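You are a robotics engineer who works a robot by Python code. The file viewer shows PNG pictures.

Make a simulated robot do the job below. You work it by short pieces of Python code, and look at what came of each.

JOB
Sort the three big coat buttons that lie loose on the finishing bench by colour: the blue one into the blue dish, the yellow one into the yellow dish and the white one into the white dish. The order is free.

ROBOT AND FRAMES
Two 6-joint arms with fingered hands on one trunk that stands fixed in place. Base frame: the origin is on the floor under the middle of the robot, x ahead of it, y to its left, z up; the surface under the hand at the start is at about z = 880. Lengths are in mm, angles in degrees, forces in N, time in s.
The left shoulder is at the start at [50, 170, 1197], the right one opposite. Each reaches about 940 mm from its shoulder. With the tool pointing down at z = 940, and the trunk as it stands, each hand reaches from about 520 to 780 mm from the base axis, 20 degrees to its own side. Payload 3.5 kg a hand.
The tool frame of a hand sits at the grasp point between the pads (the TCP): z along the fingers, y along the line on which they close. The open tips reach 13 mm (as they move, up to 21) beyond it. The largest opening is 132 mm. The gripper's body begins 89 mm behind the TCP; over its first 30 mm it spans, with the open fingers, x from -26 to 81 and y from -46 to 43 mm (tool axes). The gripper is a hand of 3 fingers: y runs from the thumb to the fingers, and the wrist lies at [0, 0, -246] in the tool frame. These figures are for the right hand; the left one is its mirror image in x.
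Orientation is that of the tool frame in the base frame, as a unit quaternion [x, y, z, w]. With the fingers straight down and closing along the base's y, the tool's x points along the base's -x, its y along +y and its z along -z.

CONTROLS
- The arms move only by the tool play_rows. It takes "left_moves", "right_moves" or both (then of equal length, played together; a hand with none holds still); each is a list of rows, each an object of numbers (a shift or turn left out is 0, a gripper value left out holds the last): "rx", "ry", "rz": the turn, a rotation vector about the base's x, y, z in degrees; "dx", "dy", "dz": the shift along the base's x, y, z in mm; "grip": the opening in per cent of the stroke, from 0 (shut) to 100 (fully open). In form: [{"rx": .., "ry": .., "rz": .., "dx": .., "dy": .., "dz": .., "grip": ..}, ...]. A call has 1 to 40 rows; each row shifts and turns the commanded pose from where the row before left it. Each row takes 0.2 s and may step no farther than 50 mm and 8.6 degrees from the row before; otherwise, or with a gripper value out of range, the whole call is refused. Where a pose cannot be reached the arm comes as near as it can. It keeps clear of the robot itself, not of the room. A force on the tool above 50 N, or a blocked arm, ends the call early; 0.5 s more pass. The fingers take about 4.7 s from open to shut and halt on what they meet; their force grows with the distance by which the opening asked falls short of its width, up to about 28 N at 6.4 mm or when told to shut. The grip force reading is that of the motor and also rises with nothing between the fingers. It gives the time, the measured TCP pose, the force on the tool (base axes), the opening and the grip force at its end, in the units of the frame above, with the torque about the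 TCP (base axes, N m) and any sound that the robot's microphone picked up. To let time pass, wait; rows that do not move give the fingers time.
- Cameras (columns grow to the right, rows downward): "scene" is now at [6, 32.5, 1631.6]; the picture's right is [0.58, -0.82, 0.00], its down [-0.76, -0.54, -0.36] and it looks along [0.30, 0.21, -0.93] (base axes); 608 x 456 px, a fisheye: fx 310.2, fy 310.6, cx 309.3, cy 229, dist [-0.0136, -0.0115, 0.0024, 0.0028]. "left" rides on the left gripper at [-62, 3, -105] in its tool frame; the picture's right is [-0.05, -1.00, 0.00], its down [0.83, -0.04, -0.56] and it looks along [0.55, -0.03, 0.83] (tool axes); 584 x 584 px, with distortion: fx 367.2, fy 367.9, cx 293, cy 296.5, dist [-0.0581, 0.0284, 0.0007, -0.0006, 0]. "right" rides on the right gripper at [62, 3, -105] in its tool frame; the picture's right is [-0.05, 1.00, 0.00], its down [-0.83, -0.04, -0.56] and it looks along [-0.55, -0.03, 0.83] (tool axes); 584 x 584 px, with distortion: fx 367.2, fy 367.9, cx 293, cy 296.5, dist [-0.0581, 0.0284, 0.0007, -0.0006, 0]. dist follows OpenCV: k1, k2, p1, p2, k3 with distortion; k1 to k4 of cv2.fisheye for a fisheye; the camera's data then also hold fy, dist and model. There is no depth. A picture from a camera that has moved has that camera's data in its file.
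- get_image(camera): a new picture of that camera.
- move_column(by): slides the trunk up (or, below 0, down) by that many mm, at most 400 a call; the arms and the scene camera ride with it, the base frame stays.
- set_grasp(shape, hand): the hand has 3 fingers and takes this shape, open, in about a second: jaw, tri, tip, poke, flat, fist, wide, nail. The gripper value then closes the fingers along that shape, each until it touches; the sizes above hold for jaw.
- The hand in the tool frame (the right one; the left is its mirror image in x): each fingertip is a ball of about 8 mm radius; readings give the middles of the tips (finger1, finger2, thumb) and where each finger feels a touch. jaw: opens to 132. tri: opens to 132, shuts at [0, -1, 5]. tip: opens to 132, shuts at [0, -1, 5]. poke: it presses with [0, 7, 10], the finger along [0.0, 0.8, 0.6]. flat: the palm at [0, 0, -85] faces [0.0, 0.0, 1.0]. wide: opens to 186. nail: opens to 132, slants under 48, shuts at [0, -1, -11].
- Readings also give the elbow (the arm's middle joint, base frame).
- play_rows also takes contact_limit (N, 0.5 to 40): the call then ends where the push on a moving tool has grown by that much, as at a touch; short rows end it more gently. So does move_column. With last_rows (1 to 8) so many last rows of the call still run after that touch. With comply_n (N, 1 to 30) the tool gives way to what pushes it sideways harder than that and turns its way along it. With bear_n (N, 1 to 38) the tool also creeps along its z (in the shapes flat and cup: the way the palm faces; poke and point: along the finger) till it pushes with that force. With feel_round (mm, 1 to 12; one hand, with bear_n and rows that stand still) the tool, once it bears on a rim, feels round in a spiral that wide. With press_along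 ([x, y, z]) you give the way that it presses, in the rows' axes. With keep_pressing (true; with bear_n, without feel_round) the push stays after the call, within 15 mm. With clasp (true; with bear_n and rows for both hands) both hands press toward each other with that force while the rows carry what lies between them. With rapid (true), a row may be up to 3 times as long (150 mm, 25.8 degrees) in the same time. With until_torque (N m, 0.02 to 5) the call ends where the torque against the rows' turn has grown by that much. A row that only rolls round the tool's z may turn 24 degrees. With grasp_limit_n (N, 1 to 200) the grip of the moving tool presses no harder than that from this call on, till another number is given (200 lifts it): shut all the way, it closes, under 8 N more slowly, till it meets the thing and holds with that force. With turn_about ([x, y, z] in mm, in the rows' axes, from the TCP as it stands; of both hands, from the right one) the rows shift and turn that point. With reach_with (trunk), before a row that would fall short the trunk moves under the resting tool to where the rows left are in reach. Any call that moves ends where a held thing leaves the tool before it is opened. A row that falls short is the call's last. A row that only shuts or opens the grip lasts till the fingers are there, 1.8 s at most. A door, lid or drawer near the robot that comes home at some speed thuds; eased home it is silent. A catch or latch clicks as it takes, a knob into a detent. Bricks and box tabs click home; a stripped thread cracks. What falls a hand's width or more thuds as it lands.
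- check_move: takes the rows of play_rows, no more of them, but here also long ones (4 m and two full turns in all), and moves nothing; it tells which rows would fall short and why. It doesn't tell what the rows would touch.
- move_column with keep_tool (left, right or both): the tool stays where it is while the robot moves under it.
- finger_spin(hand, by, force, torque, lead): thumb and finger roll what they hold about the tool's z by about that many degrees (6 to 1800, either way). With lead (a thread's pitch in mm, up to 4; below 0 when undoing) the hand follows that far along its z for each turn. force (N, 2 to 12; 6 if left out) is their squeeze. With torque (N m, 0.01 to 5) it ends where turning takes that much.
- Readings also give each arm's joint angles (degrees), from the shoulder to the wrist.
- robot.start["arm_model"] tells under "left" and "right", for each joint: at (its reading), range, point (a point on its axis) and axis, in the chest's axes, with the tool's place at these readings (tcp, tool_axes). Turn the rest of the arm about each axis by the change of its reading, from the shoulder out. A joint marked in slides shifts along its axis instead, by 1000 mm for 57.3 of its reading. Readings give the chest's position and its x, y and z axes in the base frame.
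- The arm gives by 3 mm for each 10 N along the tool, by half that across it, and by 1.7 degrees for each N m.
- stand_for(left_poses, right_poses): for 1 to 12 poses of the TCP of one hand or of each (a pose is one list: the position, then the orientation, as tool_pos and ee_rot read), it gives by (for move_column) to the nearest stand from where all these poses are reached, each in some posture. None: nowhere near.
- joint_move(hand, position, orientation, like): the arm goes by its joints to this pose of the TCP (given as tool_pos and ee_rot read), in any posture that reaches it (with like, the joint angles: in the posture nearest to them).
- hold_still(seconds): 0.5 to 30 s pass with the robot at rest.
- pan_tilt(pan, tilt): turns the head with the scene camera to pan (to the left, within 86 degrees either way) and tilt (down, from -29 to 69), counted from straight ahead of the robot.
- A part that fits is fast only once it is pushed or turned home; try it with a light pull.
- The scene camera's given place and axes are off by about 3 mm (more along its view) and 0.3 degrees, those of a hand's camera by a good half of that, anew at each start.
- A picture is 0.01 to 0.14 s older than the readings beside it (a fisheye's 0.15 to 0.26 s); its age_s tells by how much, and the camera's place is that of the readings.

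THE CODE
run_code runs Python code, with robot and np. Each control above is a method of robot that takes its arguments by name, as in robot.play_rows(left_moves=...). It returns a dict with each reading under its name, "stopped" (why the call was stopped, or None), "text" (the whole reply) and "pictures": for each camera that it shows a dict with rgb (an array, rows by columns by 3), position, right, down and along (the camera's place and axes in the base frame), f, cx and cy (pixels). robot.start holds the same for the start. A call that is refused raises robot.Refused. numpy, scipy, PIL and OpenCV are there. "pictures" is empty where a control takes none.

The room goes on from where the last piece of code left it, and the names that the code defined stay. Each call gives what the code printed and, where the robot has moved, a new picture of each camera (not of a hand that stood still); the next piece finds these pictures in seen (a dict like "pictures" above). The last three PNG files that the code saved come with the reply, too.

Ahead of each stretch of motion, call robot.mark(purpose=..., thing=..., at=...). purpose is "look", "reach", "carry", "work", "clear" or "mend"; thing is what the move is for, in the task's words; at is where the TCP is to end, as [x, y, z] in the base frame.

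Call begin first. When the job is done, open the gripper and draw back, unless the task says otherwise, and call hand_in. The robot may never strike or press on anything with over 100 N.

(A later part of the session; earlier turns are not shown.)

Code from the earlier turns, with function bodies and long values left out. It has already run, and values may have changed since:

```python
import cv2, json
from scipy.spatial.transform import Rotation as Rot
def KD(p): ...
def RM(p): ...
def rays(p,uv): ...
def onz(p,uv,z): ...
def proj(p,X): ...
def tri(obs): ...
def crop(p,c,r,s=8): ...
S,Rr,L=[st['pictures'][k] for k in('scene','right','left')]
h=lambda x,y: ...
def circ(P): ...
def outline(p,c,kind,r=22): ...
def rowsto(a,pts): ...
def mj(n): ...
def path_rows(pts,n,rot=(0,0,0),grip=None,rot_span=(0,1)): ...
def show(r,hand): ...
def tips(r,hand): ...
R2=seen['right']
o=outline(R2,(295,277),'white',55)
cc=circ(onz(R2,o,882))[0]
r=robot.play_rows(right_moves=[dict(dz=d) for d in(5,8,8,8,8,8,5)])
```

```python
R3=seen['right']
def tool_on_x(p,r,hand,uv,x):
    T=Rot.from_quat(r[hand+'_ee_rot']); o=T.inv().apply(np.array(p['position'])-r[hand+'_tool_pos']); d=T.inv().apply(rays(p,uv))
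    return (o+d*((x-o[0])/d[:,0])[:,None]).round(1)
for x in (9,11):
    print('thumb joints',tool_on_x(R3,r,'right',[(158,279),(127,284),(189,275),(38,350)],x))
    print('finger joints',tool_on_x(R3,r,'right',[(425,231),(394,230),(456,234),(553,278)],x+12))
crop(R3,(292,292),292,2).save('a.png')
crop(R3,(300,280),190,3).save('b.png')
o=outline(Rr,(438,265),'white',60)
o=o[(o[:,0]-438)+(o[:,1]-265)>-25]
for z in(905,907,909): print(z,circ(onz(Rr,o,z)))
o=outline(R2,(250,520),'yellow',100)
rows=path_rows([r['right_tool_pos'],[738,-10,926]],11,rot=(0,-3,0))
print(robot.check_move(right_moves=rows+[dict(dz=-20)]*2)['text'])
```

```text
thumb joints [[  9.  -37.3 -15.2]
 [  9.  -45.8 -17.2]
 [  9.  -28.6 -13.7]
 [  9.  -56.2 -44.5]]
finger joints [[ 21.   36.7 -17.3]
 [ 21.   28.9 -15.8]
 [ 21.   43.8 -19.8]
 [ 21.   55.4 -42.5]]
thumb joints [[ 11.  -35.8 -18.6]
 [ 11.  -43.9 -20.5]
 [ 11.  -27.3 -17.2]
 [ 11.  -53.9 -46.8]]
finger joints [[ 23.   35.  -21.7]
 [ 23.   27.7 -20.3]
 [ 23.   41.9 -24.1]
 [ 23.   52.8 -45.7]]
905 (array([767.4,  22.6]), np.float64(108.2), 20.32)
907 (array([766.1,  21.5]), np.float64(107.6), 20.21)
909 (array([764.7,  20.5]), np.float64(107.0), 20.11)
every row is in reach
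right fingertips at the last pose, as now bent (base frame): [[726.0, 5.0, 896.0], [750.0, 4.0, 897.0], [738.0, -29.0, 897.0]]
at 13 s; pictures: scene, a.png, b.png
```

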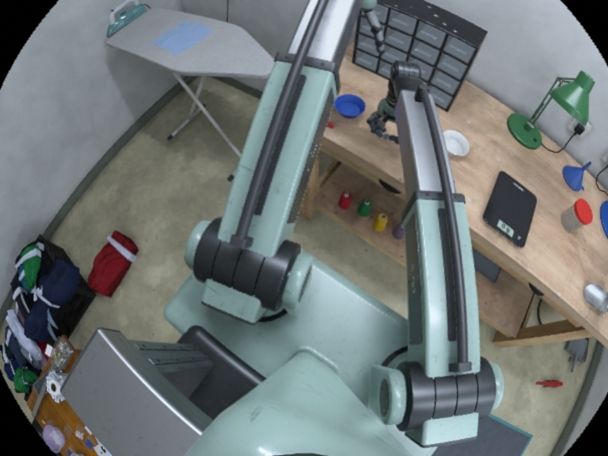

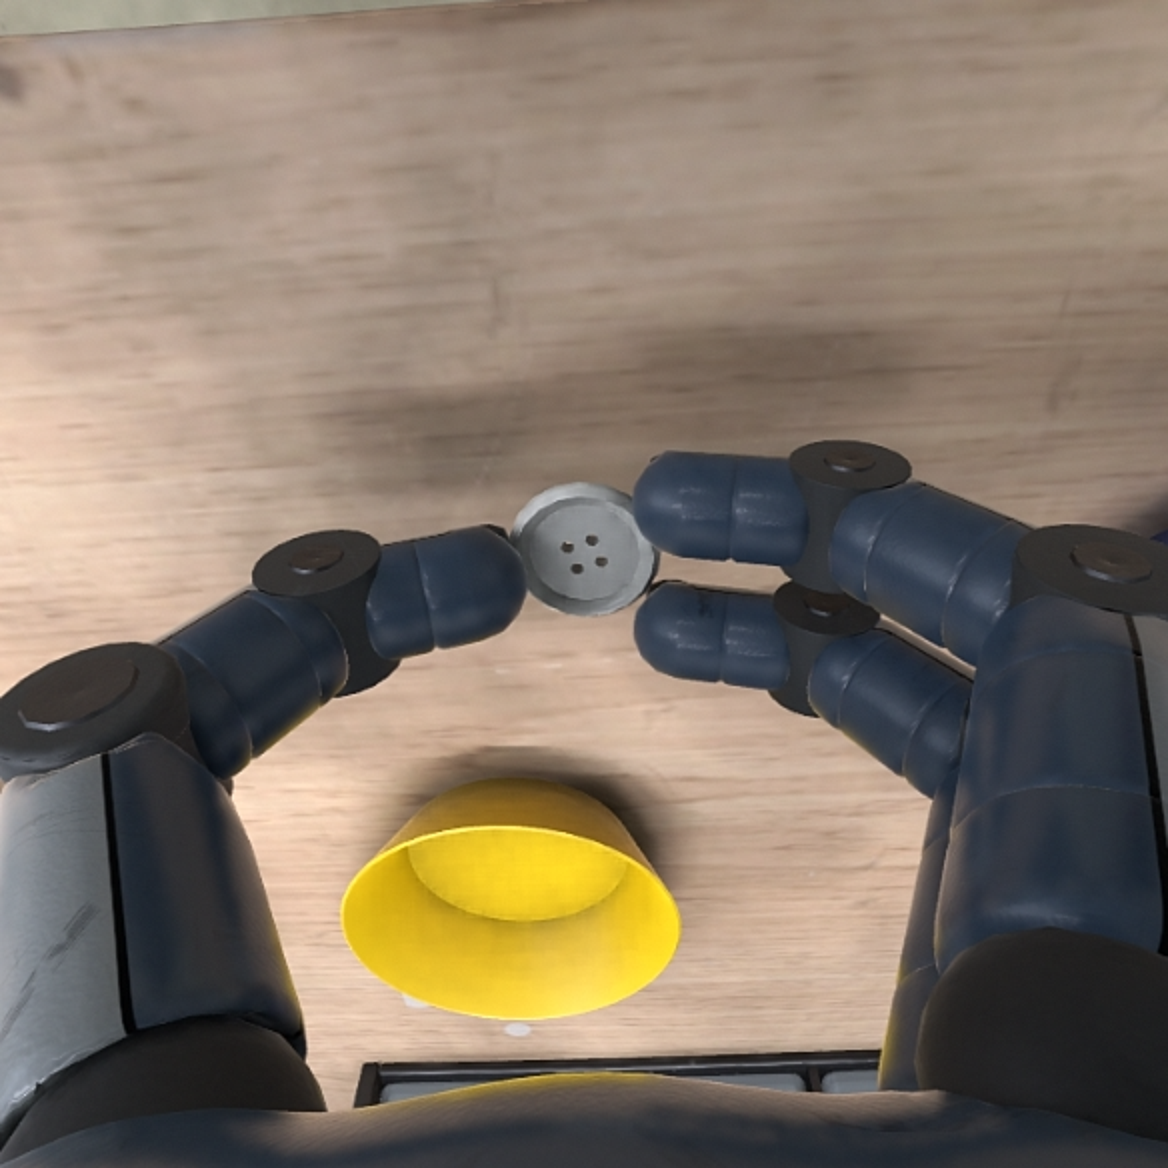

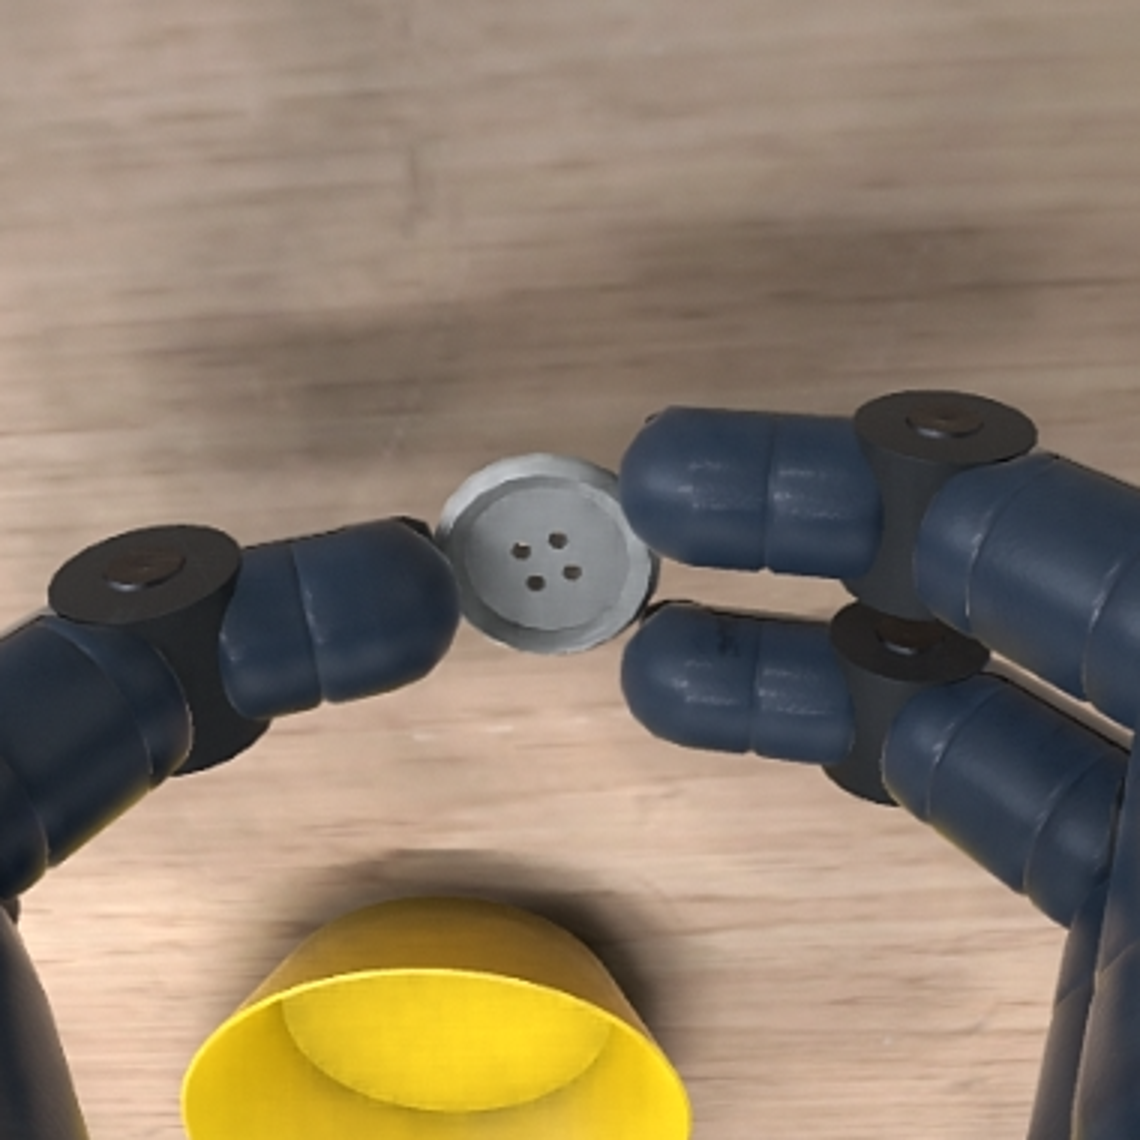

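```python
robot.mark(purpose='carry',thing='white button',at=[738,-13,897])
rows=path_rows([r['right_tool_pos'],[738,-13,924]],11,rot=(0,-3,0))
r=robot.play_rows(right_moves=rows);show(r,'right')
```

```text
stopped: None
time_s: 15.5
right_tool_pos: [738.5, -14.4, 924.7]
right_ee_rot: [0.0, 1.0, 0.0, 0.025]
right_wrist_force: [0.4, -0.7, 0.0]
right_ft_torque: [-0.03, 0.0, 0.01]
right_width: 15.1
right_grip_force: 5.0
right_shape: nail
right_fingertips: [[11.9, 15.0, -11.1], [-12.2, 13.6, -11.1], [0.1, -19.1, -12.0]]
right_touch: [[6.9, 9.9, -3.0], [-7.5, 9.0, -3.1], [2.2, -13.2, -5.4]]
right_joint angles: [-13.0, 87.8, 0.0, 15.7, -0.6, -85.0, -77.0]
right_elbow: [628.0, -37.8, 1174.5]
right joints allow a turn about the tool's z of: [250.0, -90.0]
trunk travel left (down, up): [-682.0, 28.0]
chest position: [1.7, -0.2, 1197.5]
at 15 s; pictures: scene, right
```

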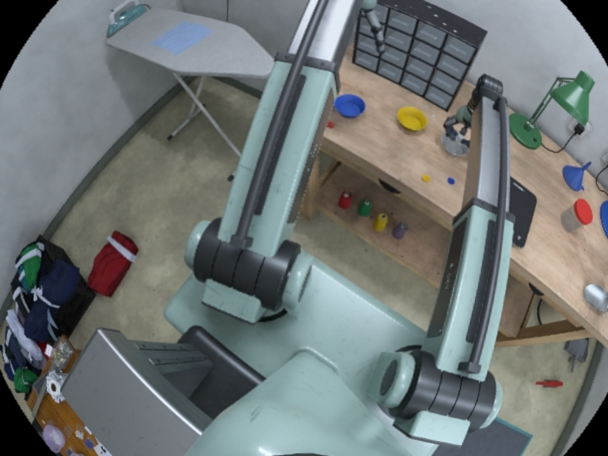

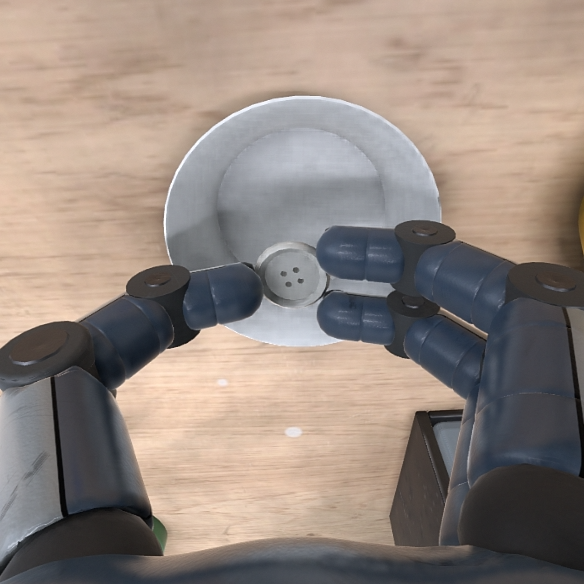

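```python
R4=seen['right']
rim=[(164,222),(172,262),(180,166),(225,118),(305,96),(380,116),(425,163),(441,212),(295,346),(240,334)]
for z in(904,906,908,910): print(z,circ(onz(R4,rim,z)),circ(onz(Rr,[h(*a) for a in[(790,550),(963,515),(895,456),(855,607),(820,483),(935,575)]],z)))
fl=[(217,205),(240,153),(300,128),(360,150),(385,200)]
for z in(881,883,885): print(z,circ(onz(R4,fl,z)))
```

```text
904 (array([739.6, -11.1]), np.float64(102.2), 0.18) (array([739.6,  -8.9]), np.float64(100.6), 0.41)
906 (array([738.5, -11.1]), np.float64(100.5), 0.18) (array([738.5,  -9.8]), np.float64(100.1), 0.41)
908 (array([737.4, -11.1]), np.float64(98.8), 0.18) (array([737.3, -10.6]), np.float64(99.6), 0.4)
910 (array([736.3, -11.1]), np.float64(97.2), 0.17) (array([736.1, -11.5]), np.float64(99.0), 0.4)
881 (array([737.6, -11.2]), np.float64(70.8), 0.03)
883 (array([736.7, -11.2]), np.float64(69.8), 0.03)
885 (array([735.8, -11.2]), np.float64(68.8), 0.03)
at 15 s; pictures: none, as the robot has not moved
```

```python
r=robot.play_rows(right_moves=[dict(dz=d) for d in(-4,-5,-5,-5,-5,-3)],contact_limit=2.5);show(r,'right')
if not r['stopped']:
    robot.mark(purpose='clear',thing='white button',at=[738,-14,897])
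    r=robot.play_rows(right_moves=[dict(grip=19.5)]*2);show(r,'right')
```

```text
stopped: stopped in row 6 (right hand): the force on the tool changed by as much as was asked; the commanded pose now lies on the row's line, as far along as the tool got
time_s: 17.4
right_tool_pos: [739.1, -13.4, 899.8]
right_ee_rot: [0.0, 1.0, -0.001, 0.025]
right_wrist_force: [0.3, -0.6, 1.0]
right_ft_torque: [-0.03, 0.02, -0.02]
right_width: 15.0
right_grip_force: 4.5
right_shape: nail
right_fingertips: [[11.9, 15.0, -11.1], [-12.2, 13.6, -11.1], [0.1, -19.1, -12.0]]
right_touch: [[7.1, 10.1, -3.0], [-6.9, 9.7, -3.4], [2.5, -12.5, -3.7]]
right_joint angles: [-13.1, 85.9, 0.0, 15.8, -0.7, -83.1, -76.9]
right_elbow: [627.5, -37.9, 1154.1]
right joints allow a turn about the tool's z of: [250.0, -90.0]
trunk travel left (down, up): [-682.0, 28.0]
chest position: [1.7, -0.1, 1197.5]
stopped in row 6 (right hand): the force on the tool changed by as much as was asked; the commanded pose now lies on the row's line, as far along as the tool got
at 17 s; pictures: scene, right
```

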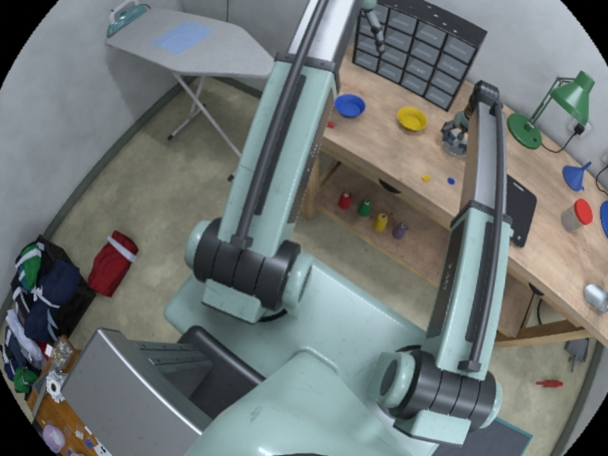

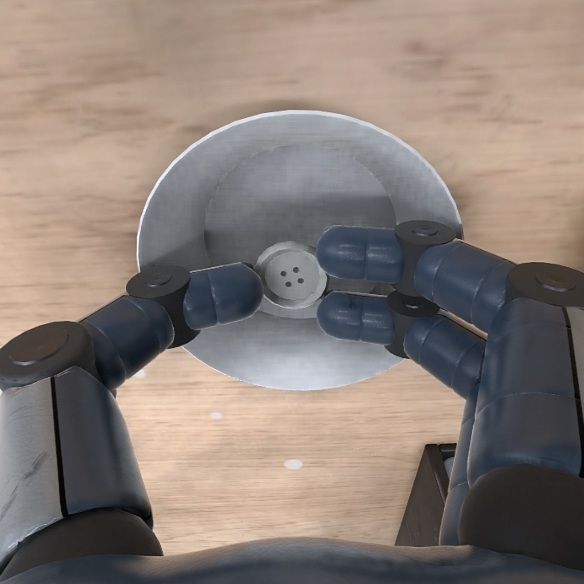

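```python
R5=seen['right']
print(circ(onz(R5,[(137,255),(160,180),(220,127),(300,110),(390,132),(445,185),(305,390),(220,373),(380,371)],907)))
robot.mark(purpose='clear',thing='white button',at=[739,-13,903])
r=robot.play_rows(right_moves=[dict(dz=3,grip=19.5),dict(grip=19.5),dict(grip=19.5)]);show(r,'right')
```

```text
(array([738.3, -11.2]), np.float64(101.3), 0.21)
stopped: None
time_s: 18.4
right_tool_pos: [737.7, -13.1, 904.1]
right_ee_rot: [0.0, 1.0, 0.0, 0.025]
right_wrist_force: [0.2, -0.4, 0.5]
right_mean force: [-0.11, -0.11, 0.03]
right_ft_torque: [0.0, 0.04, -0.02]
right_width: 24.0
right_grip_force: 0.1
right_shape: nail
right_fingertips: [[12.9, 21.0, -10.6], [-11.5, 20.7, -10.9], [0.3, -23.1, -11.6]]
right_joint angles: [-13.1, 86.1, 0.0, 15.8, -0.6, -83.3, -76.9]
right_elbow: [626.9, -36.0, 1157.9]
right joints allow a turn about the tool's z of: [250.0, -90.0]
trunk travel left (down, up): [-682.0, 28.0]
chest position: [1.7, -0.2, 1197.5]
at 18 s; pictures: scene, right
```

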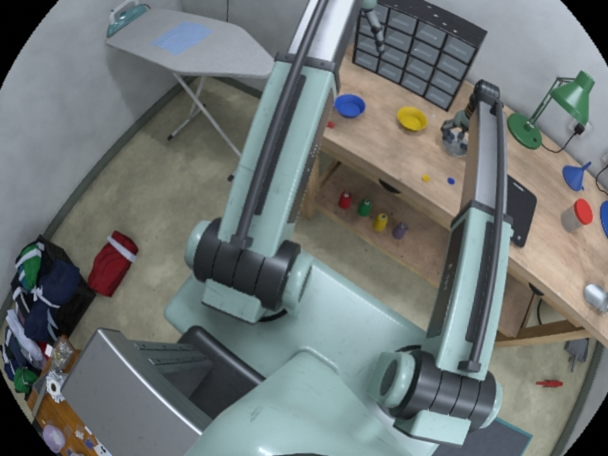

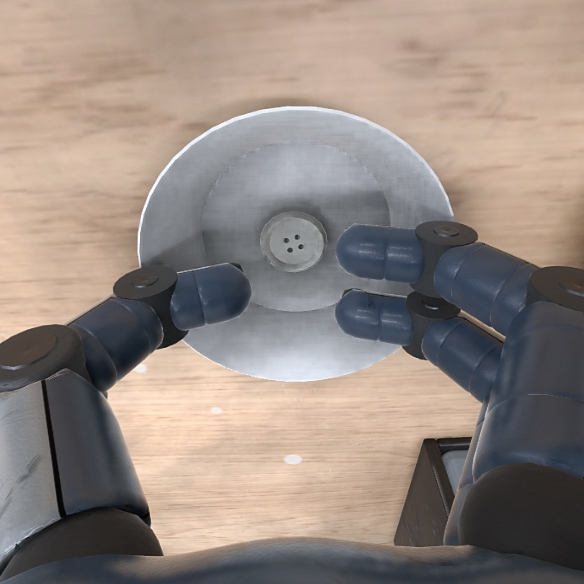

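```python
S1=seen['scene']
print('lamp base',onz(S1,[(525,130)],895),onz(Rr,[(266,425)],895))
for uv in[(572,97),(555,95),(585,120),(585,73),(552,78)]:
    d=rays(S1,uv)[0];o=S1['position']
    print(uv,[(o+d*(y-o[1])/d[1]).round() for y in(-170,-220,-270)])
def bez(P,n=60):
    P=np.array(P,float);t=np.linspace(0,1,n)[:,None]
    Q=[np.tile(p,(n,1)) for p in P]
    while len(Q)>1: Q=[a*(1-t)+b*t for a,b in zip(Q,Q[1:])]
    return Q[0]
p0=np.array(r['right_tool_pos'])
rrows=path_rows(bez([p0,p0+[0,0,80],[640,-120,1010],[560,-290,1030]]),15,rot=(0,3,0))
for i,row in enumerate(rrows):
    if i>=4: row['grip']=19.5+(60-19.5)*(i-3)/11
print(robot.check_move(right_moves=rrows)['text'])
crop(S1,(510,140),95,5).save('a.png')
```

```text
lamp base [[1055.42851097 -247.27528835  895.        ]] [[1027.36530004 -237.4521852   895.        ]]
(572, 97) [array([ 630., -170., 1348.]), array([ 784., -220., 1278.]), array([ 938., -270., 1208.])]
(555, 95) [array([ 746., -170., 1267.]), array([ 928., -220., 1177.]), array([1110., -270., 1087.])]
(585, 120) [array([ 496., -170., 1391.]), array([ 617., -220., 1331.]), array([ 738., -270., 1272.])]
(585, 73) [array([ 660., -170., 1404.]), array([ 821., -220., 1348.]), array([ 982., -270., 1292.])]
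(552, 78) [array([ 880., -170., 1243.]), array([1095., -220., 1147.]), array([1311., -270., 1051.])]
every row is in reach
right fingertips at the last pose, as now bent (base frame): [[549.0, -269.0, 1040.0], [573.0, -269.0, 1040.0], [561.0, -313.0, 1041.0]]
at 18 s; pictures: scene, a.png
```

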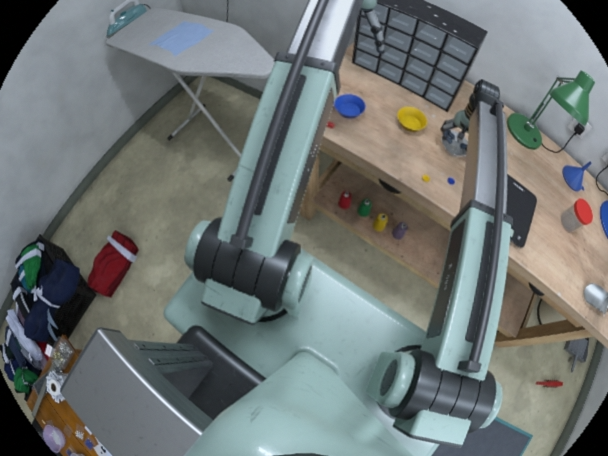

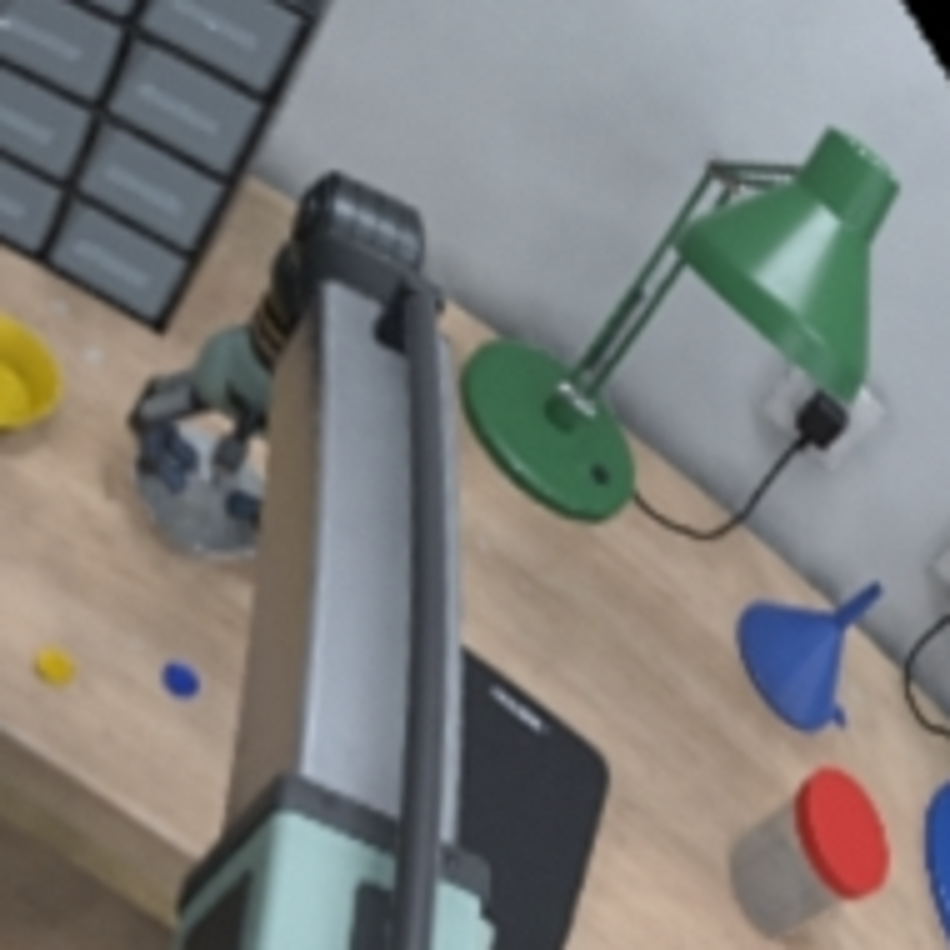

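```python
for i,row in enumerate(rrows):
    if i>=4: row['grip']=19.5+(70-19.5)*(i-3)/11
robot.mark(purpose='clear',thing='white button',at=[560,-290,1030])
r=robot.play_rows(right_moves=rrows);show(r,'right')
if not r['stopped']:
    robot.mark(purpose='reach',thing='yellow button',at=[571,16,877])
    r=robot.set_grasp(shape='nail',hand='left')
    r=robot.play_rows(left_moves=path_rows([r['left_tool_pos'],[570.5,15.5,920]],18,grip=(100,26.5)));show(r,'left')
```

```text
stopped: None
time_s: 22.4
right_tool_pos: [561.2, -289.8, 1029.2]
right_ee_rot: [-0.001, 1.0, -0.002, 0.002]
right_wrist_force: [-0.6, 0.1, 0.6]
right_ft_torque: [0.01, 0.01, -0.01]
right_width: 90.7
right_grip_force: 0.0
right_shape: nail
right_fingertips: [[11.3, 53.8, 5.1], [-12.0, 55.0, 5.3], [-0.3, -55.1, 4.0]]
right_joint angles: [13.1, 98.6, 0.0, 6.3, -0.2, -98.3, -103.3]
right_elbow: [464.9, -264.2, 1258.8]
right joints allow a turn about the tool's z of: [270.0, -70.0]
trunk travel left (down, up): [-682.0, 28.0]
chest position: [1.5, -0.5, 1197.5]
stopped: None
time_s: 28.2
left_tool_pos: [570.9, 14.8, 920.6]
left_ee_rot: [-0.001, 1.0, 0.001, 0.0]
left_wrist_force: [0.2, 0.3, -0.3]
left_ft_torque: [-0.03, 0.03, 0.02]
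left_width: 34.2
left_grip_force: 0.1
left_shape: nail
left_fingertips: [[-12.6, 24.5, -11.1], [11.9, 25.1, -10.4], [-0.5, -27.0, -12.1]]
left_joint angles: [-16.6, 87.0, 0.0, 7.1, -0.1, -86.9, 106.5]
left_elbow: [470.8, 44.7, 1173.2]
left joints allow a turn about the tool's z of: [270.0, -60.0]
trunk travel left (down, up): [-682.0, 28.0]
chest position: [-0.4, -0.6, 1197.1]
at 28 s; pictures: scene, right, left
```

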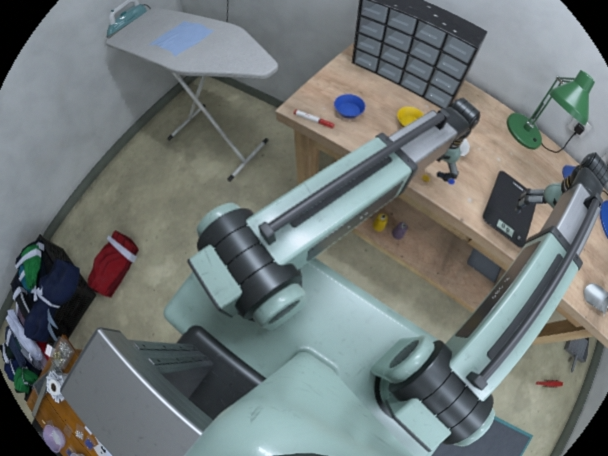

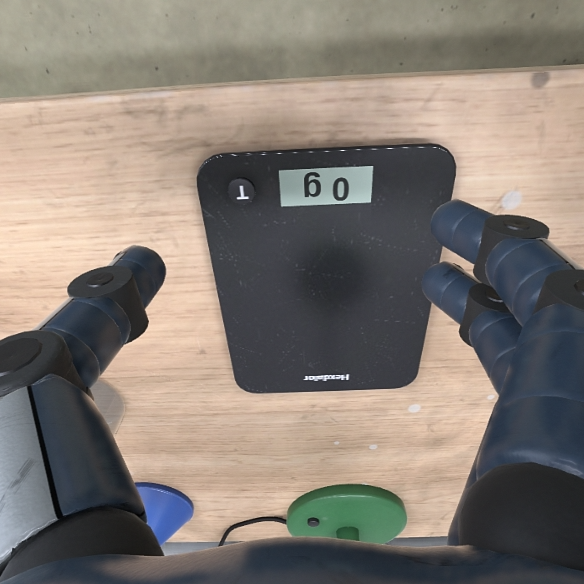

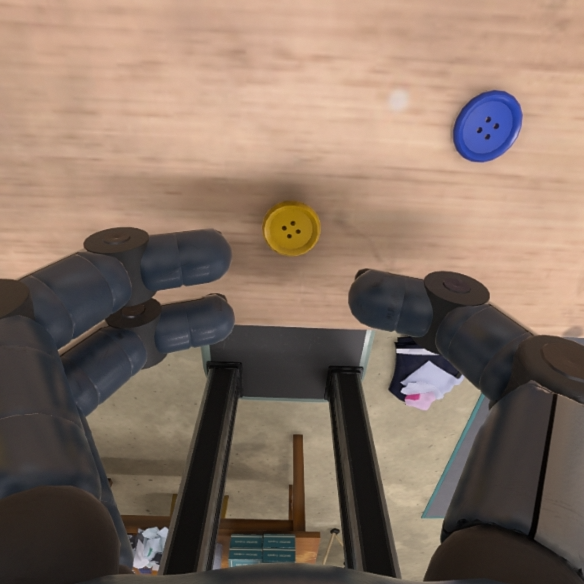

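```python
L1=seen['left']
for z in(880,882,884):
    print(z,circ(onz(L1,outline(L1,(292,229),'yellow',45),z)),circ(onz(L1,outline(L1,(488,126),'blue',50),z)))
print(tips(r,'left'),proj(L1,tips(r,'left')))
im=L1['rgb'].copy()
for u in proj(L1,tips(r,'left')): cv2.circle(im,tuple(int(round(a)) for a in u),2,(255,0,0),-1)
crop(dict(rgb=im),(292,260),130,4).save('a.png')
```

```text
880 (array([570.,  16.]), np.float64(25.5), 0.16) (array([614.7, -55. ]), np.float64(24.6), 0.14)
882 (array([570.8,  16.1]), np.float64(25.1), 0.16) (array([614.9, -54. ]), np.float64(24.3), 0.13)
884 (array([571.7,  16.1]), np.float64(24.8), 0.16) (array([615.2, -53. ]), np.float64(23.9), 0.13)
[[583.4509971   39.30290199 931.7490029 ]
 [558.9498447   39.85529969 931.0501553 ]
 [571.45402309 -12.22309195 932.64597691]] [[211.18017136 253.7564837 ]
 [215.30716371 320.04049941]
 [381.64805071 297.74805481]]
at 28 s; pictures: a.png
```

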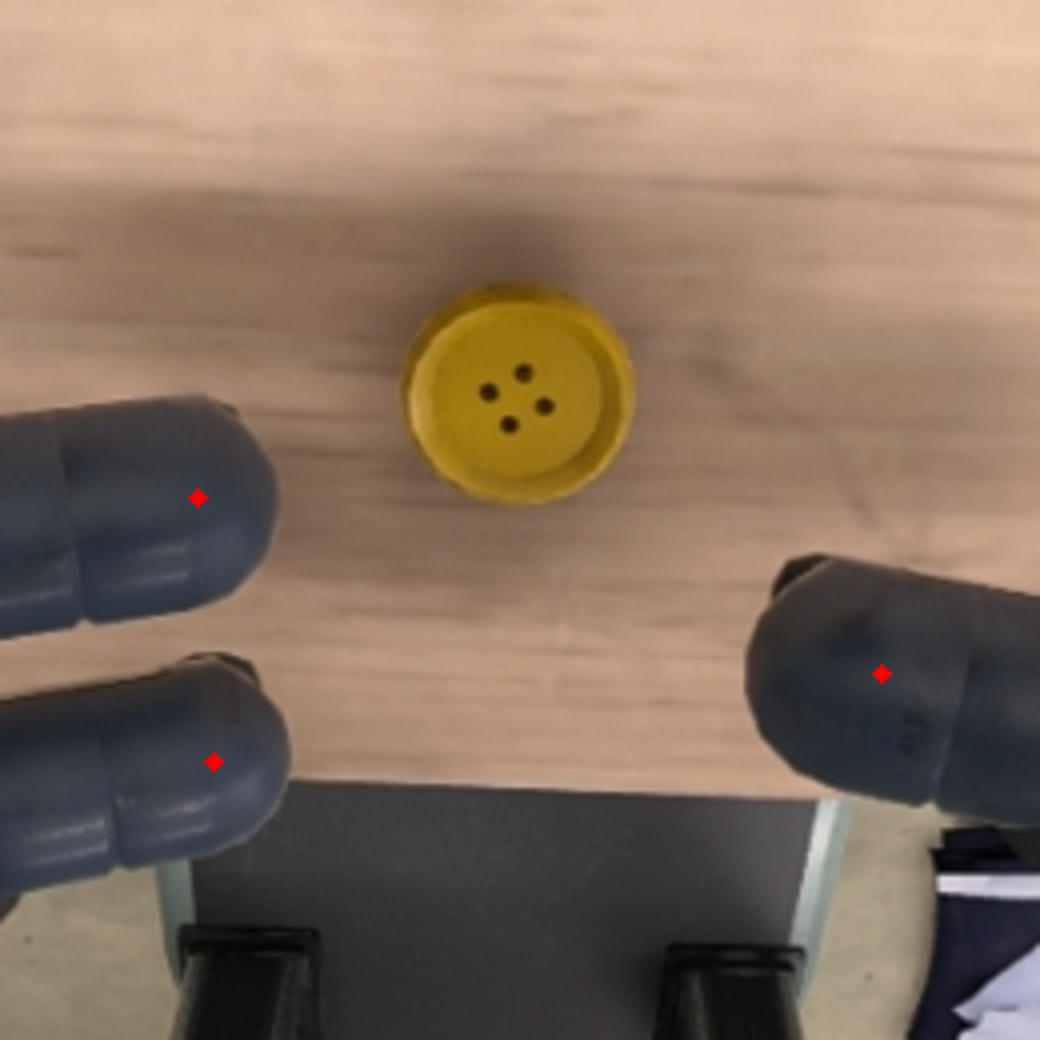

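```python
def down_and_pinch(r,dx,dy,kind):
    z=r['left_tool_pos'][2]
    r=robot.play_rows(left_moves=path_rows([[0,0,z],[dx,dy,881]],5))
    if r['stopped']: show(r,'left');return r,False
    r=robot.play_rows(left_moves=[dict(dz=-1.5)]*8,contact_limit=3);show(r,'left')
    g=robot.get_image(camera='left');p=g['pictures']['left']
    cc=circ(onz(p,outline(p,(292,277),kind,60),882));print(cc)
    t=r['left_tool_pos']
    if r['stopped'] and t[2]<878.5 and abs(cc[0][0]-t[0])<1.8 and abs(cc[0][1]-t[1])<3:
        r=robot.play_rows(left_moves=[dict(grip=0)]*3,grasp_limit_n=5,bear_n=3);show(r,'left');return r,True
    return r,False
robot.mark(purpose='reach',thing='yellow button',at=[571,16,877])
r,ok=down_and_pinch(r,0,0.8,'yellow');print(ok)
```

```text
stopped: stopped in row 6 (left hand): the force on the tool changed by as much as was asked; the commanded pose now lies on the row's line, as far along as the tool got
time_s: 31.4
left_tool_pos: [571.1, 16.1, 876.4]
left_ee_rot: [-0.001, 1.0, 0.001, 0.0]
left_wrist_force: [-0.2, -0.4, 2.1]
left_ft_torque: [0.06, -0.01, -0.02]
left_width: 34.5
left_grip_force: 0.0
left_shape: nail
left_fingertips: [[-12.6, 24.5, -11.1], [11.9, 25.1, -10.4], [-0.5, -27.0, -12.1]]
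left_touch: [[-10.4, 21.0, -3.1], [12.4, 21.2, -2.9], -]
left_joint angles: [-16.5, 82.4, 0.0, 7.3, -0.1, -82.3, 106.4]
left_elbow: [474.4, 42.4, 1138.7]
left joints allow a turn about the tool's z of: [270.0, -60.0]
trunk travel left (down, up): [-682.0, 28.0]
chest position: [-0.5, -0.6, 1197.1]
stopped in row 6 (left hand): the force on the tool changed by as much as was asked; the commanded pose now lies on the row's line, as far along as the tool got
(array([569.2,  16.1]), np.float64(25.2), 0.22)
False
at 31 s; pictures: scene, left
```

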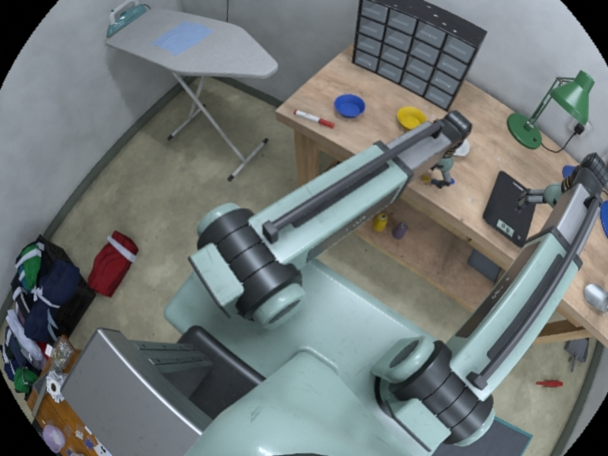

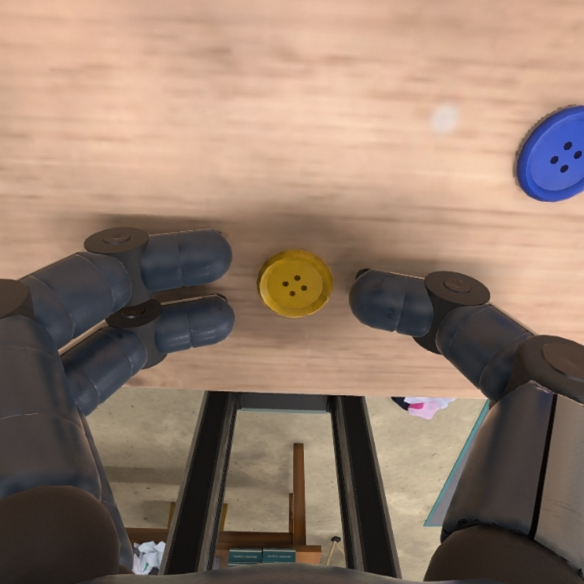

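```python
r=robot.play_rows(left_moves=[dict(dx=-1.2,grip=0),dict(grip=0),dict(grip=0)],grasp_limit_n=5,bear_n=3);show(r,'left')
def held(r): return 12<r['left_width']<19 and r['left_grip_force']>3.5
if held(r):
    robot.mark(purpose='carry',thing='yellow button',at=[732,145,903])
    r=robot.play_rows(left_moves=[dict(dz=d) for d in(5,8,8,8,8,8,5)]);show(r,'left')
```

```text
stopped: None
time_s: 32.7
left_tool_pos: [570.6, 17.4, 876.6]
left_ee_rot: [-0.001, 1.0, 0.001, 0.0]
left_wrist_force: [0.2, -0.2, 2.0]
left_mean force: [0.15, 0.39, 2.24]
left_ft_torque: [-0.01, -0.02, -0.03]
left_width: 16.6
left_grip_force: 5.2
left_shape: nail
left_fingertips: [[-11.6, 15.3, -10.7], [12.4, 14.5, -10.6], [-0.1, -20.0, -12.2]]
left_touch: [[-7.6, 11.5, -4.3], [8.2, 10.7, -3.4], [-0.4, -13.1, -6.9]]
left_joint angles: [-16.5, 82.3, 0.0, 7.2, -0.1, -82.3, 106.4]
left_elbow: [475.6, 46.1, 1135.2]
left joints allow a turn about the tool's z of: [270.0, -60.0]
trunk travel left (down, up): [-682.0, 28.0]
chest position: [-0.5, -0.5, 1197.1]
stopped: None
time_s: 34.6
left_tool_pos: [569.6, 16.2, 925.8]
left_ee_rot: [-0.001, 1.0, 0.0, 0.0]
left_wrist_force: [0.7, -0.8, -0.6]
left_ft_torque: [0.0, 0.01, 0.02]
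left_width: 15.0
left_grip_force: 4.8
left_shape: nail
left_fingertips: [[-11.8, 14.4, -10.5], [11.3, 13.5, -11.6], [0.1, -19.0, -12.3]]
left_touch: [[-6.4, 10.5, -2.5], [6.5, 9.3, -2.4], [-1.4, -13.2, -4.1]]
left_joint angles: [-16.4, 87.5, 0.0, 7.0, -0.1, -87.4, 106.4]
left_elbow: [472.4, 44.3, 1177.3]
left joints allow a turn about the tool's z of: [270.0, -60.0]
trunk travel left (down, up): [-682.0, 28.0]
chest position: [-0.4, -0.6, 1197.1]
at 35 s; pictures: scene, left
```

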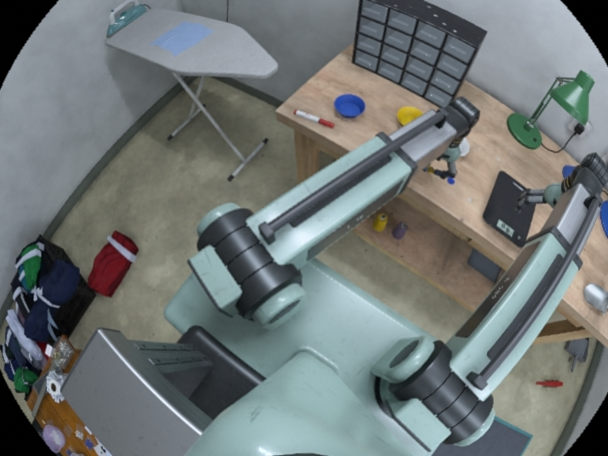

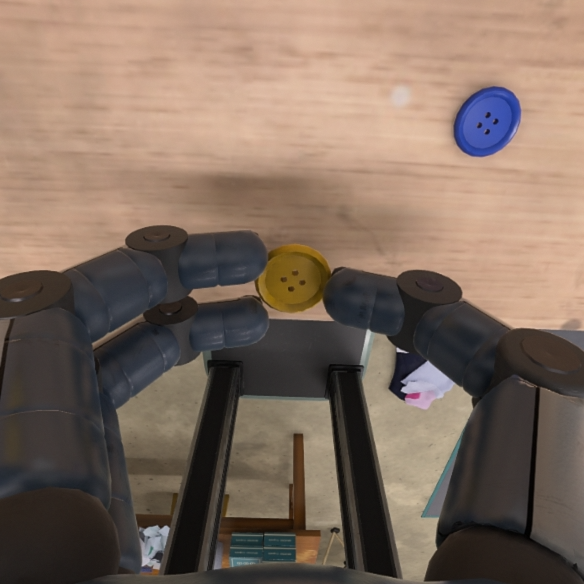

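```python
def carry_rows(p0,goal,n):
    rows=path_rows([p0,[goal[0],goal[1],p0[2]]],n)
    drop=goal[2]-p0[2]
    rows+= [dict(dz=0.) for _ in range(3)]
    for row,f in zip(rows[-5:],(0.08,0.22,0.32,0.26,0.12)): row['dz']+=float(drop*f)
    return rows
rows=carry_rows(r['left_tool_pos'],[732.5,146,903],10)
c=robot.check_move(left_moves=rows);print(c['text'])
if 'every row' in c['text']:
    robot.mark(purpose='carry',thing='yellow button',at=[732.5,146,903])
    r=robot.play_rows(left_moves=rows);show(r,'left')
```

```text
every row is in reach
left fingertips at the last pose, as now bent (base frame): [[744.0, 162.0, 914.0], [720.0, 161.0, 915.0], [732.0, 128.0, 916.0]]
stopped: None
time_s: 37.6
left_tool_pos: [733.9, 147.1, 904.0]
left_ee_rot: [-0.001, 1.0, 0.0, 0.0]
left_wrist_force: [0.5, 1.0, -0.5]
left_ft_torque: [-0.02, 0.0, -0.03]
left_width: 15.0
left_grip_force: 5.0
left_shape: nail
left_fingertips: [[-11.8, 14.4, -10.5], [11.3, 13.5, -11.6], [0.1, -19.0, -12.3]]
left_touch: [[-6.3, 9.7, -2.8], [7.2, 8.7, -3.4], [-1.3, -13.1, -3.7]]
left_joint angles: [-1.9, 86.1, 0.0, 15.1, 0.0, -86.1, 91.9]
left_elbow: [633.2, 150.1, 1158.8]
left joints allow a turn about the tool's z of: [260.0, -80.0]
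trunk travel left (down, up): [-682.0, 28.0]
chest position: [-0.2, -0.4, 1197.1]
at 38 s; pictures: scene, left
```

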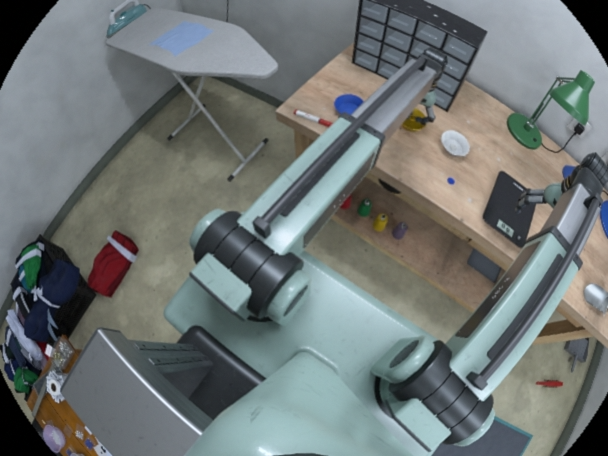

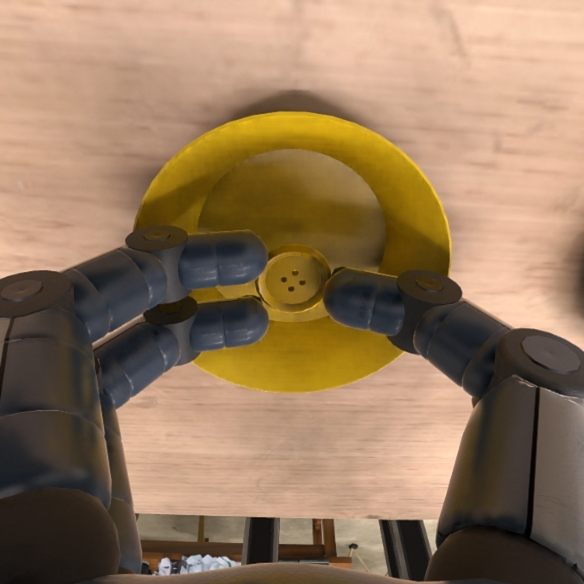

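```python
robot.mark(purpose='clear',thing='yellow button',at=[733,147,904])
r=robot.play_rows(left_moves=[dict(grip=19.5)]*2);show(r,'left')
```

```text
stopped: None
time_s: 38.8
left_tool_pos: [733.8, 147.0, 904.0]
left_ee_rot: [-0.001, 1.0, 0.0, 0.0]
left_wrist_force: [0.7, -0.2, -0.4]
left_mean force: [0.03, -0.01, 0.05]
left_ft_torque: [0.02, 0.0, 0.0]
left_width: 24.3
left_grip_force: 0.0
left_shape: nail
left_fingertips: [[-12.5, 21.0, -9.7], [12.4, 20.8, -11.4], [0.3, -21.6, -11.8]]
left_joint angles: [-1.9, 86.1, 0.0, 15.1, 0.0, -86.1, 91.9]
left_elbow: [633.2, 150.1, 1158.8]
left joints allow a turn about the tool's z of: [260.0, -80.0]
trunk travel left (down, up): [-682.0, 28.0]
chest position: [-0.2, -0.4, 1197.1]
at 39 s; pictures: scene, left
```

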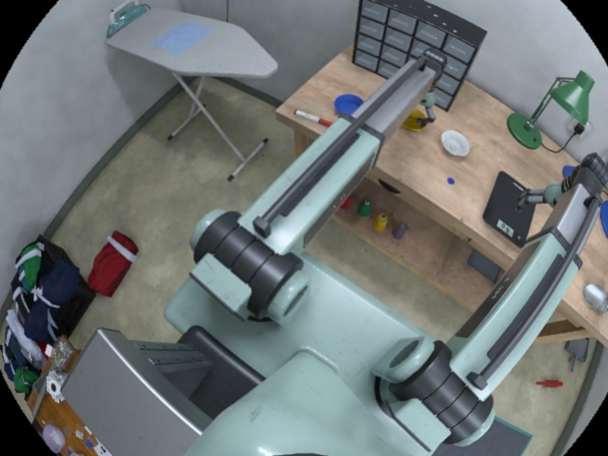

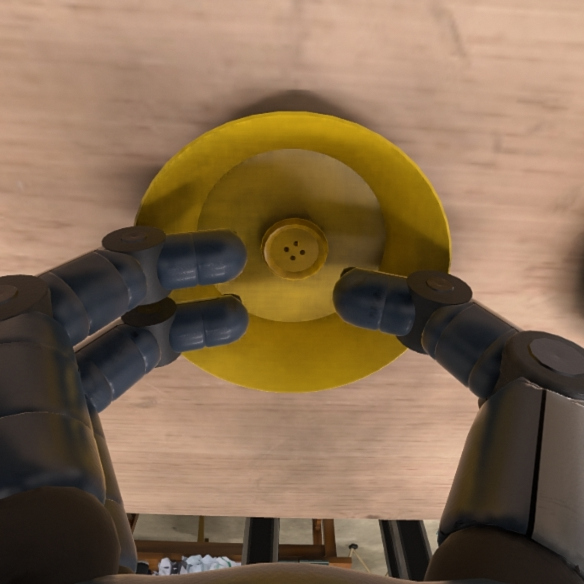

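```python
p0=np.array([733.2,146.7,903.5])
rows=[dict(dz=0.),dict(dz=0.)]+path_rows([p0,[614,-54.7,903.5]],10,grip=(19.5,26.5))
for row,d in zip(rows,(6,12,9,4,0,0,0,0,-3,-7,-8,-6)): row['dz']+=d
for row in rows[2:]: row['grip']=26.5
c=robot.check_move(left_moves=rows+[dict(dz=-34)]);print(c['text'])
if 'every row' in c['text']:
    robot.mark(purpose='reach',thing='blue button',at=[614,-55,877])
    r=robot.play_rows(left_moves=rows);show(r,'left')
    p=robot.get_image(camera='left')['pictures']['left']
    print(circ(onz(p,outline(p,(292,240),'blue',55),882)))
```

```text
every row is in reach
left fingertips at the last pose, as now bent (base frame): [[625.0, -34.0, 887.0], [601.0, -34.0, 888.0], [613.0, -77.0, 889.0]]
stopped: None
time_s: 41.7
left_tool_pos: [613.4, -55.0, 910.4]
left_ee_rot: [-0.001, 1.0, 0.001, 0.0]
left_wrist_force: [0.2, -0.2, -0.4]
left_ft_torque: [0.02, 0.04, -0.03]
left_width: 33.5
left_grip_force: 0.0
left_shape: nail
left_fingertips: [[-11.9, 25.6, -10.0], [12.3, 25.8, -9.8], [-0.3, -26.7, -12.2]]
left_joint angles: [-21.8, 86.3, 0.0, 10.7, -0.1, -86.3, 111.8]
left_elbow: [520.3, -18.5, 1161.7]
left joints allow a turn about the tool's z of: [280.0, -60.0]
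trunk travel left (down, up): [-682.0, 28.0]
chest position: [-0.3, -0.7, 1197.1]
(array([615.2, -54.2]), np.float64(24.2), 0.08)
at 42 s; pictures: scene, left
```

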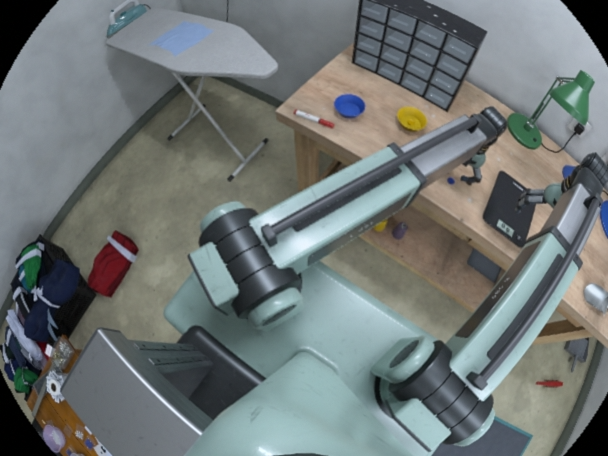

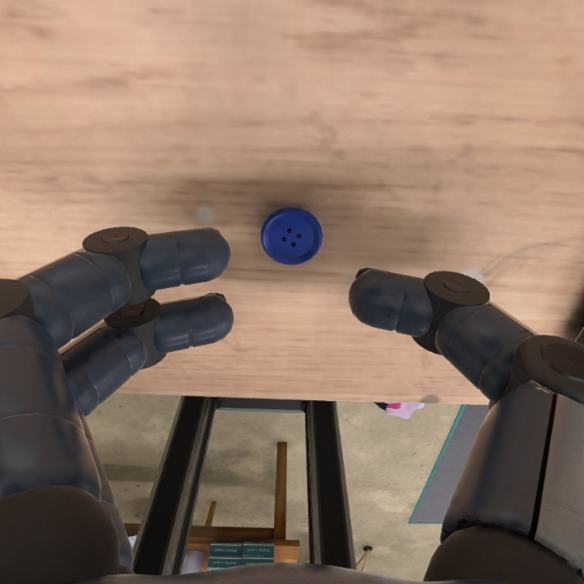

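```python
robot.mark(purpose='reach',thing='blue button',at=[614,-54,877])
r,ok=down_and_pinch(r,0.5,0.5,'blue');print(ok)
if ok and held(r):
    robot.mark(purpose='carry',thing='blue button',at=[653,334,903])
    r=robot.play_rows(left_moves=[dict(dz=d) for d in(5,8,8,8,8,8,5)]);show(r,'left')
```

```text
stopped: stopped in row 6 (left hand): the force on the tool changed by as much as was asked; the commanded pose now lies on the row's line, as far along as the tool got
time_s: 44.7
left_tool_pos: [613.1, -53.8, 877.6]
left_ee_rot: [-0.001, 1.0, 0.001, 0.0]
left_wrist_force: [1.4, -0.1, -0.4]
left_ft_torque: [-0.01, -0.02, 0.0]
left_width: 34.6
left_grip_force: 0.0
left_shape: nail
left_fingertips: [[-12.0, 24.5, -11.1], [11.8, 25.6, -10.6], [0.1, -26.0, -12.1]]
left_joint angles: [-21.7, 83.2, 0.0, 10.9, -0.1, -83.2, 111.7]
left_elbow: [520.8, -19.0, 1136.6]
left joints allow a turn about the tool's z of: [280.0, -60.0]
trunk travel left (down, up): [-682.0, 28.0]
chest position: [-0.4, -0.7, 1197.1]
stopped in row 6 (left hand): the force on the tool changed by as much as was asked; the commanded pose now lies on the row's line, as far along as the tool got
(array([615.3, -52.8]), np.float64(24.4), 0.15)
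False
at 45 s; pictures: scene, left
```

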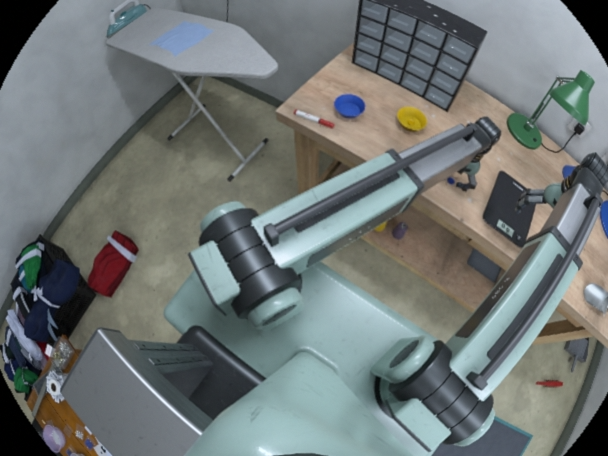

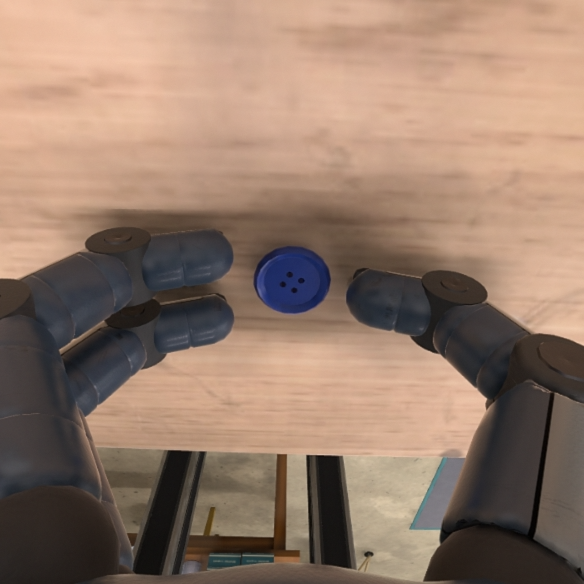

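```python
r=robot.play_rows(left_moves=[dict(dz=0),dict(dz=0),dict(grip=0),dict(grip=0),dict(grip=0)],grasp_limit_n=5,bear_n=3);show(r,'left')
if held(r):
    robot.mark(purpose='carry',thing='blue button',at=[653,334,903])
    r=robot.play_rows(left_moves=[dict(dz=d) for d in(5,8,8,8,8,8,5)]);show(r,'left')
```

```text
stopped: None
time_s: 46.6
left_tool_pos: [613.7, -54.4, 877.0]
left_ee_rot: [-0.001, 1.0, 0.001, 0.0]
left_wrist_force: [-1.9, 0.5, 2.5]
left_mean force: [-0.11, -0.05, 2.4]
left_ft_torque: [0.01, 0.01, 0.01]
left_width: 16.5
left_grip_force: 5.1
left_shape: nail
left_fingertips: [[-12.2, 14.9, -10.9], [11.5, 14.2, -10.7], [0.0, -19.2, -11.7]]
left_touch: [[-8.3, 10.5, -4.5], [7.8, 11.1, -3.5], [-1.1, -13.3, -7.8]]
left_joint angles: [-21.7, 83.1, 0.0, 10.9, -0.1, -83.1, 111.7]
left_elbow: [520.3, -15.7, 1134.7]
left joints allow a turn about the tool's z of: [280.0, -60.0]
trunk travel left (down, up): [-682.0, 28.0]
chest position: [-0.5, -0.6, 1197.1]
stopped: None
time_s: 48.5
left_tool_pos: [614.1, -54.8, 924.6]
left_ee_rot: [-0.001, 1.0, 0.001, 0.0]
left_wrist_force: [0.2, -0.3, -0.9]
left_ft_torque: [-0.01, -0.05, 0.0]
left_width: 15.5
left_grip_force: 4.7
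left_shape: nail
left_fingertips: [[-12.2, 14.9, -10.9], [12.4, 14.1, -11.0], [0.0, -19.2, -11.7]]
left_touch: [[-7.7, 10.1, -4.0], [6.3, 8.7, -2.4], [-1.1, -12.8, -5.3]]
left_joint angles: [-21.7, 87.7, 0.0, 10.7, -0.1, -87.6, 111.6]
left_elbow: [523.5, -16.3, 1173.9]
left joints allow a turn about the tool's z of: [280.0, -60.0]
trunk travel left (down, up): [-682.0, 28.0]
chest position: [-0.4, -0.7, 1197.1]
at 48 s; pictures: scene, left
```

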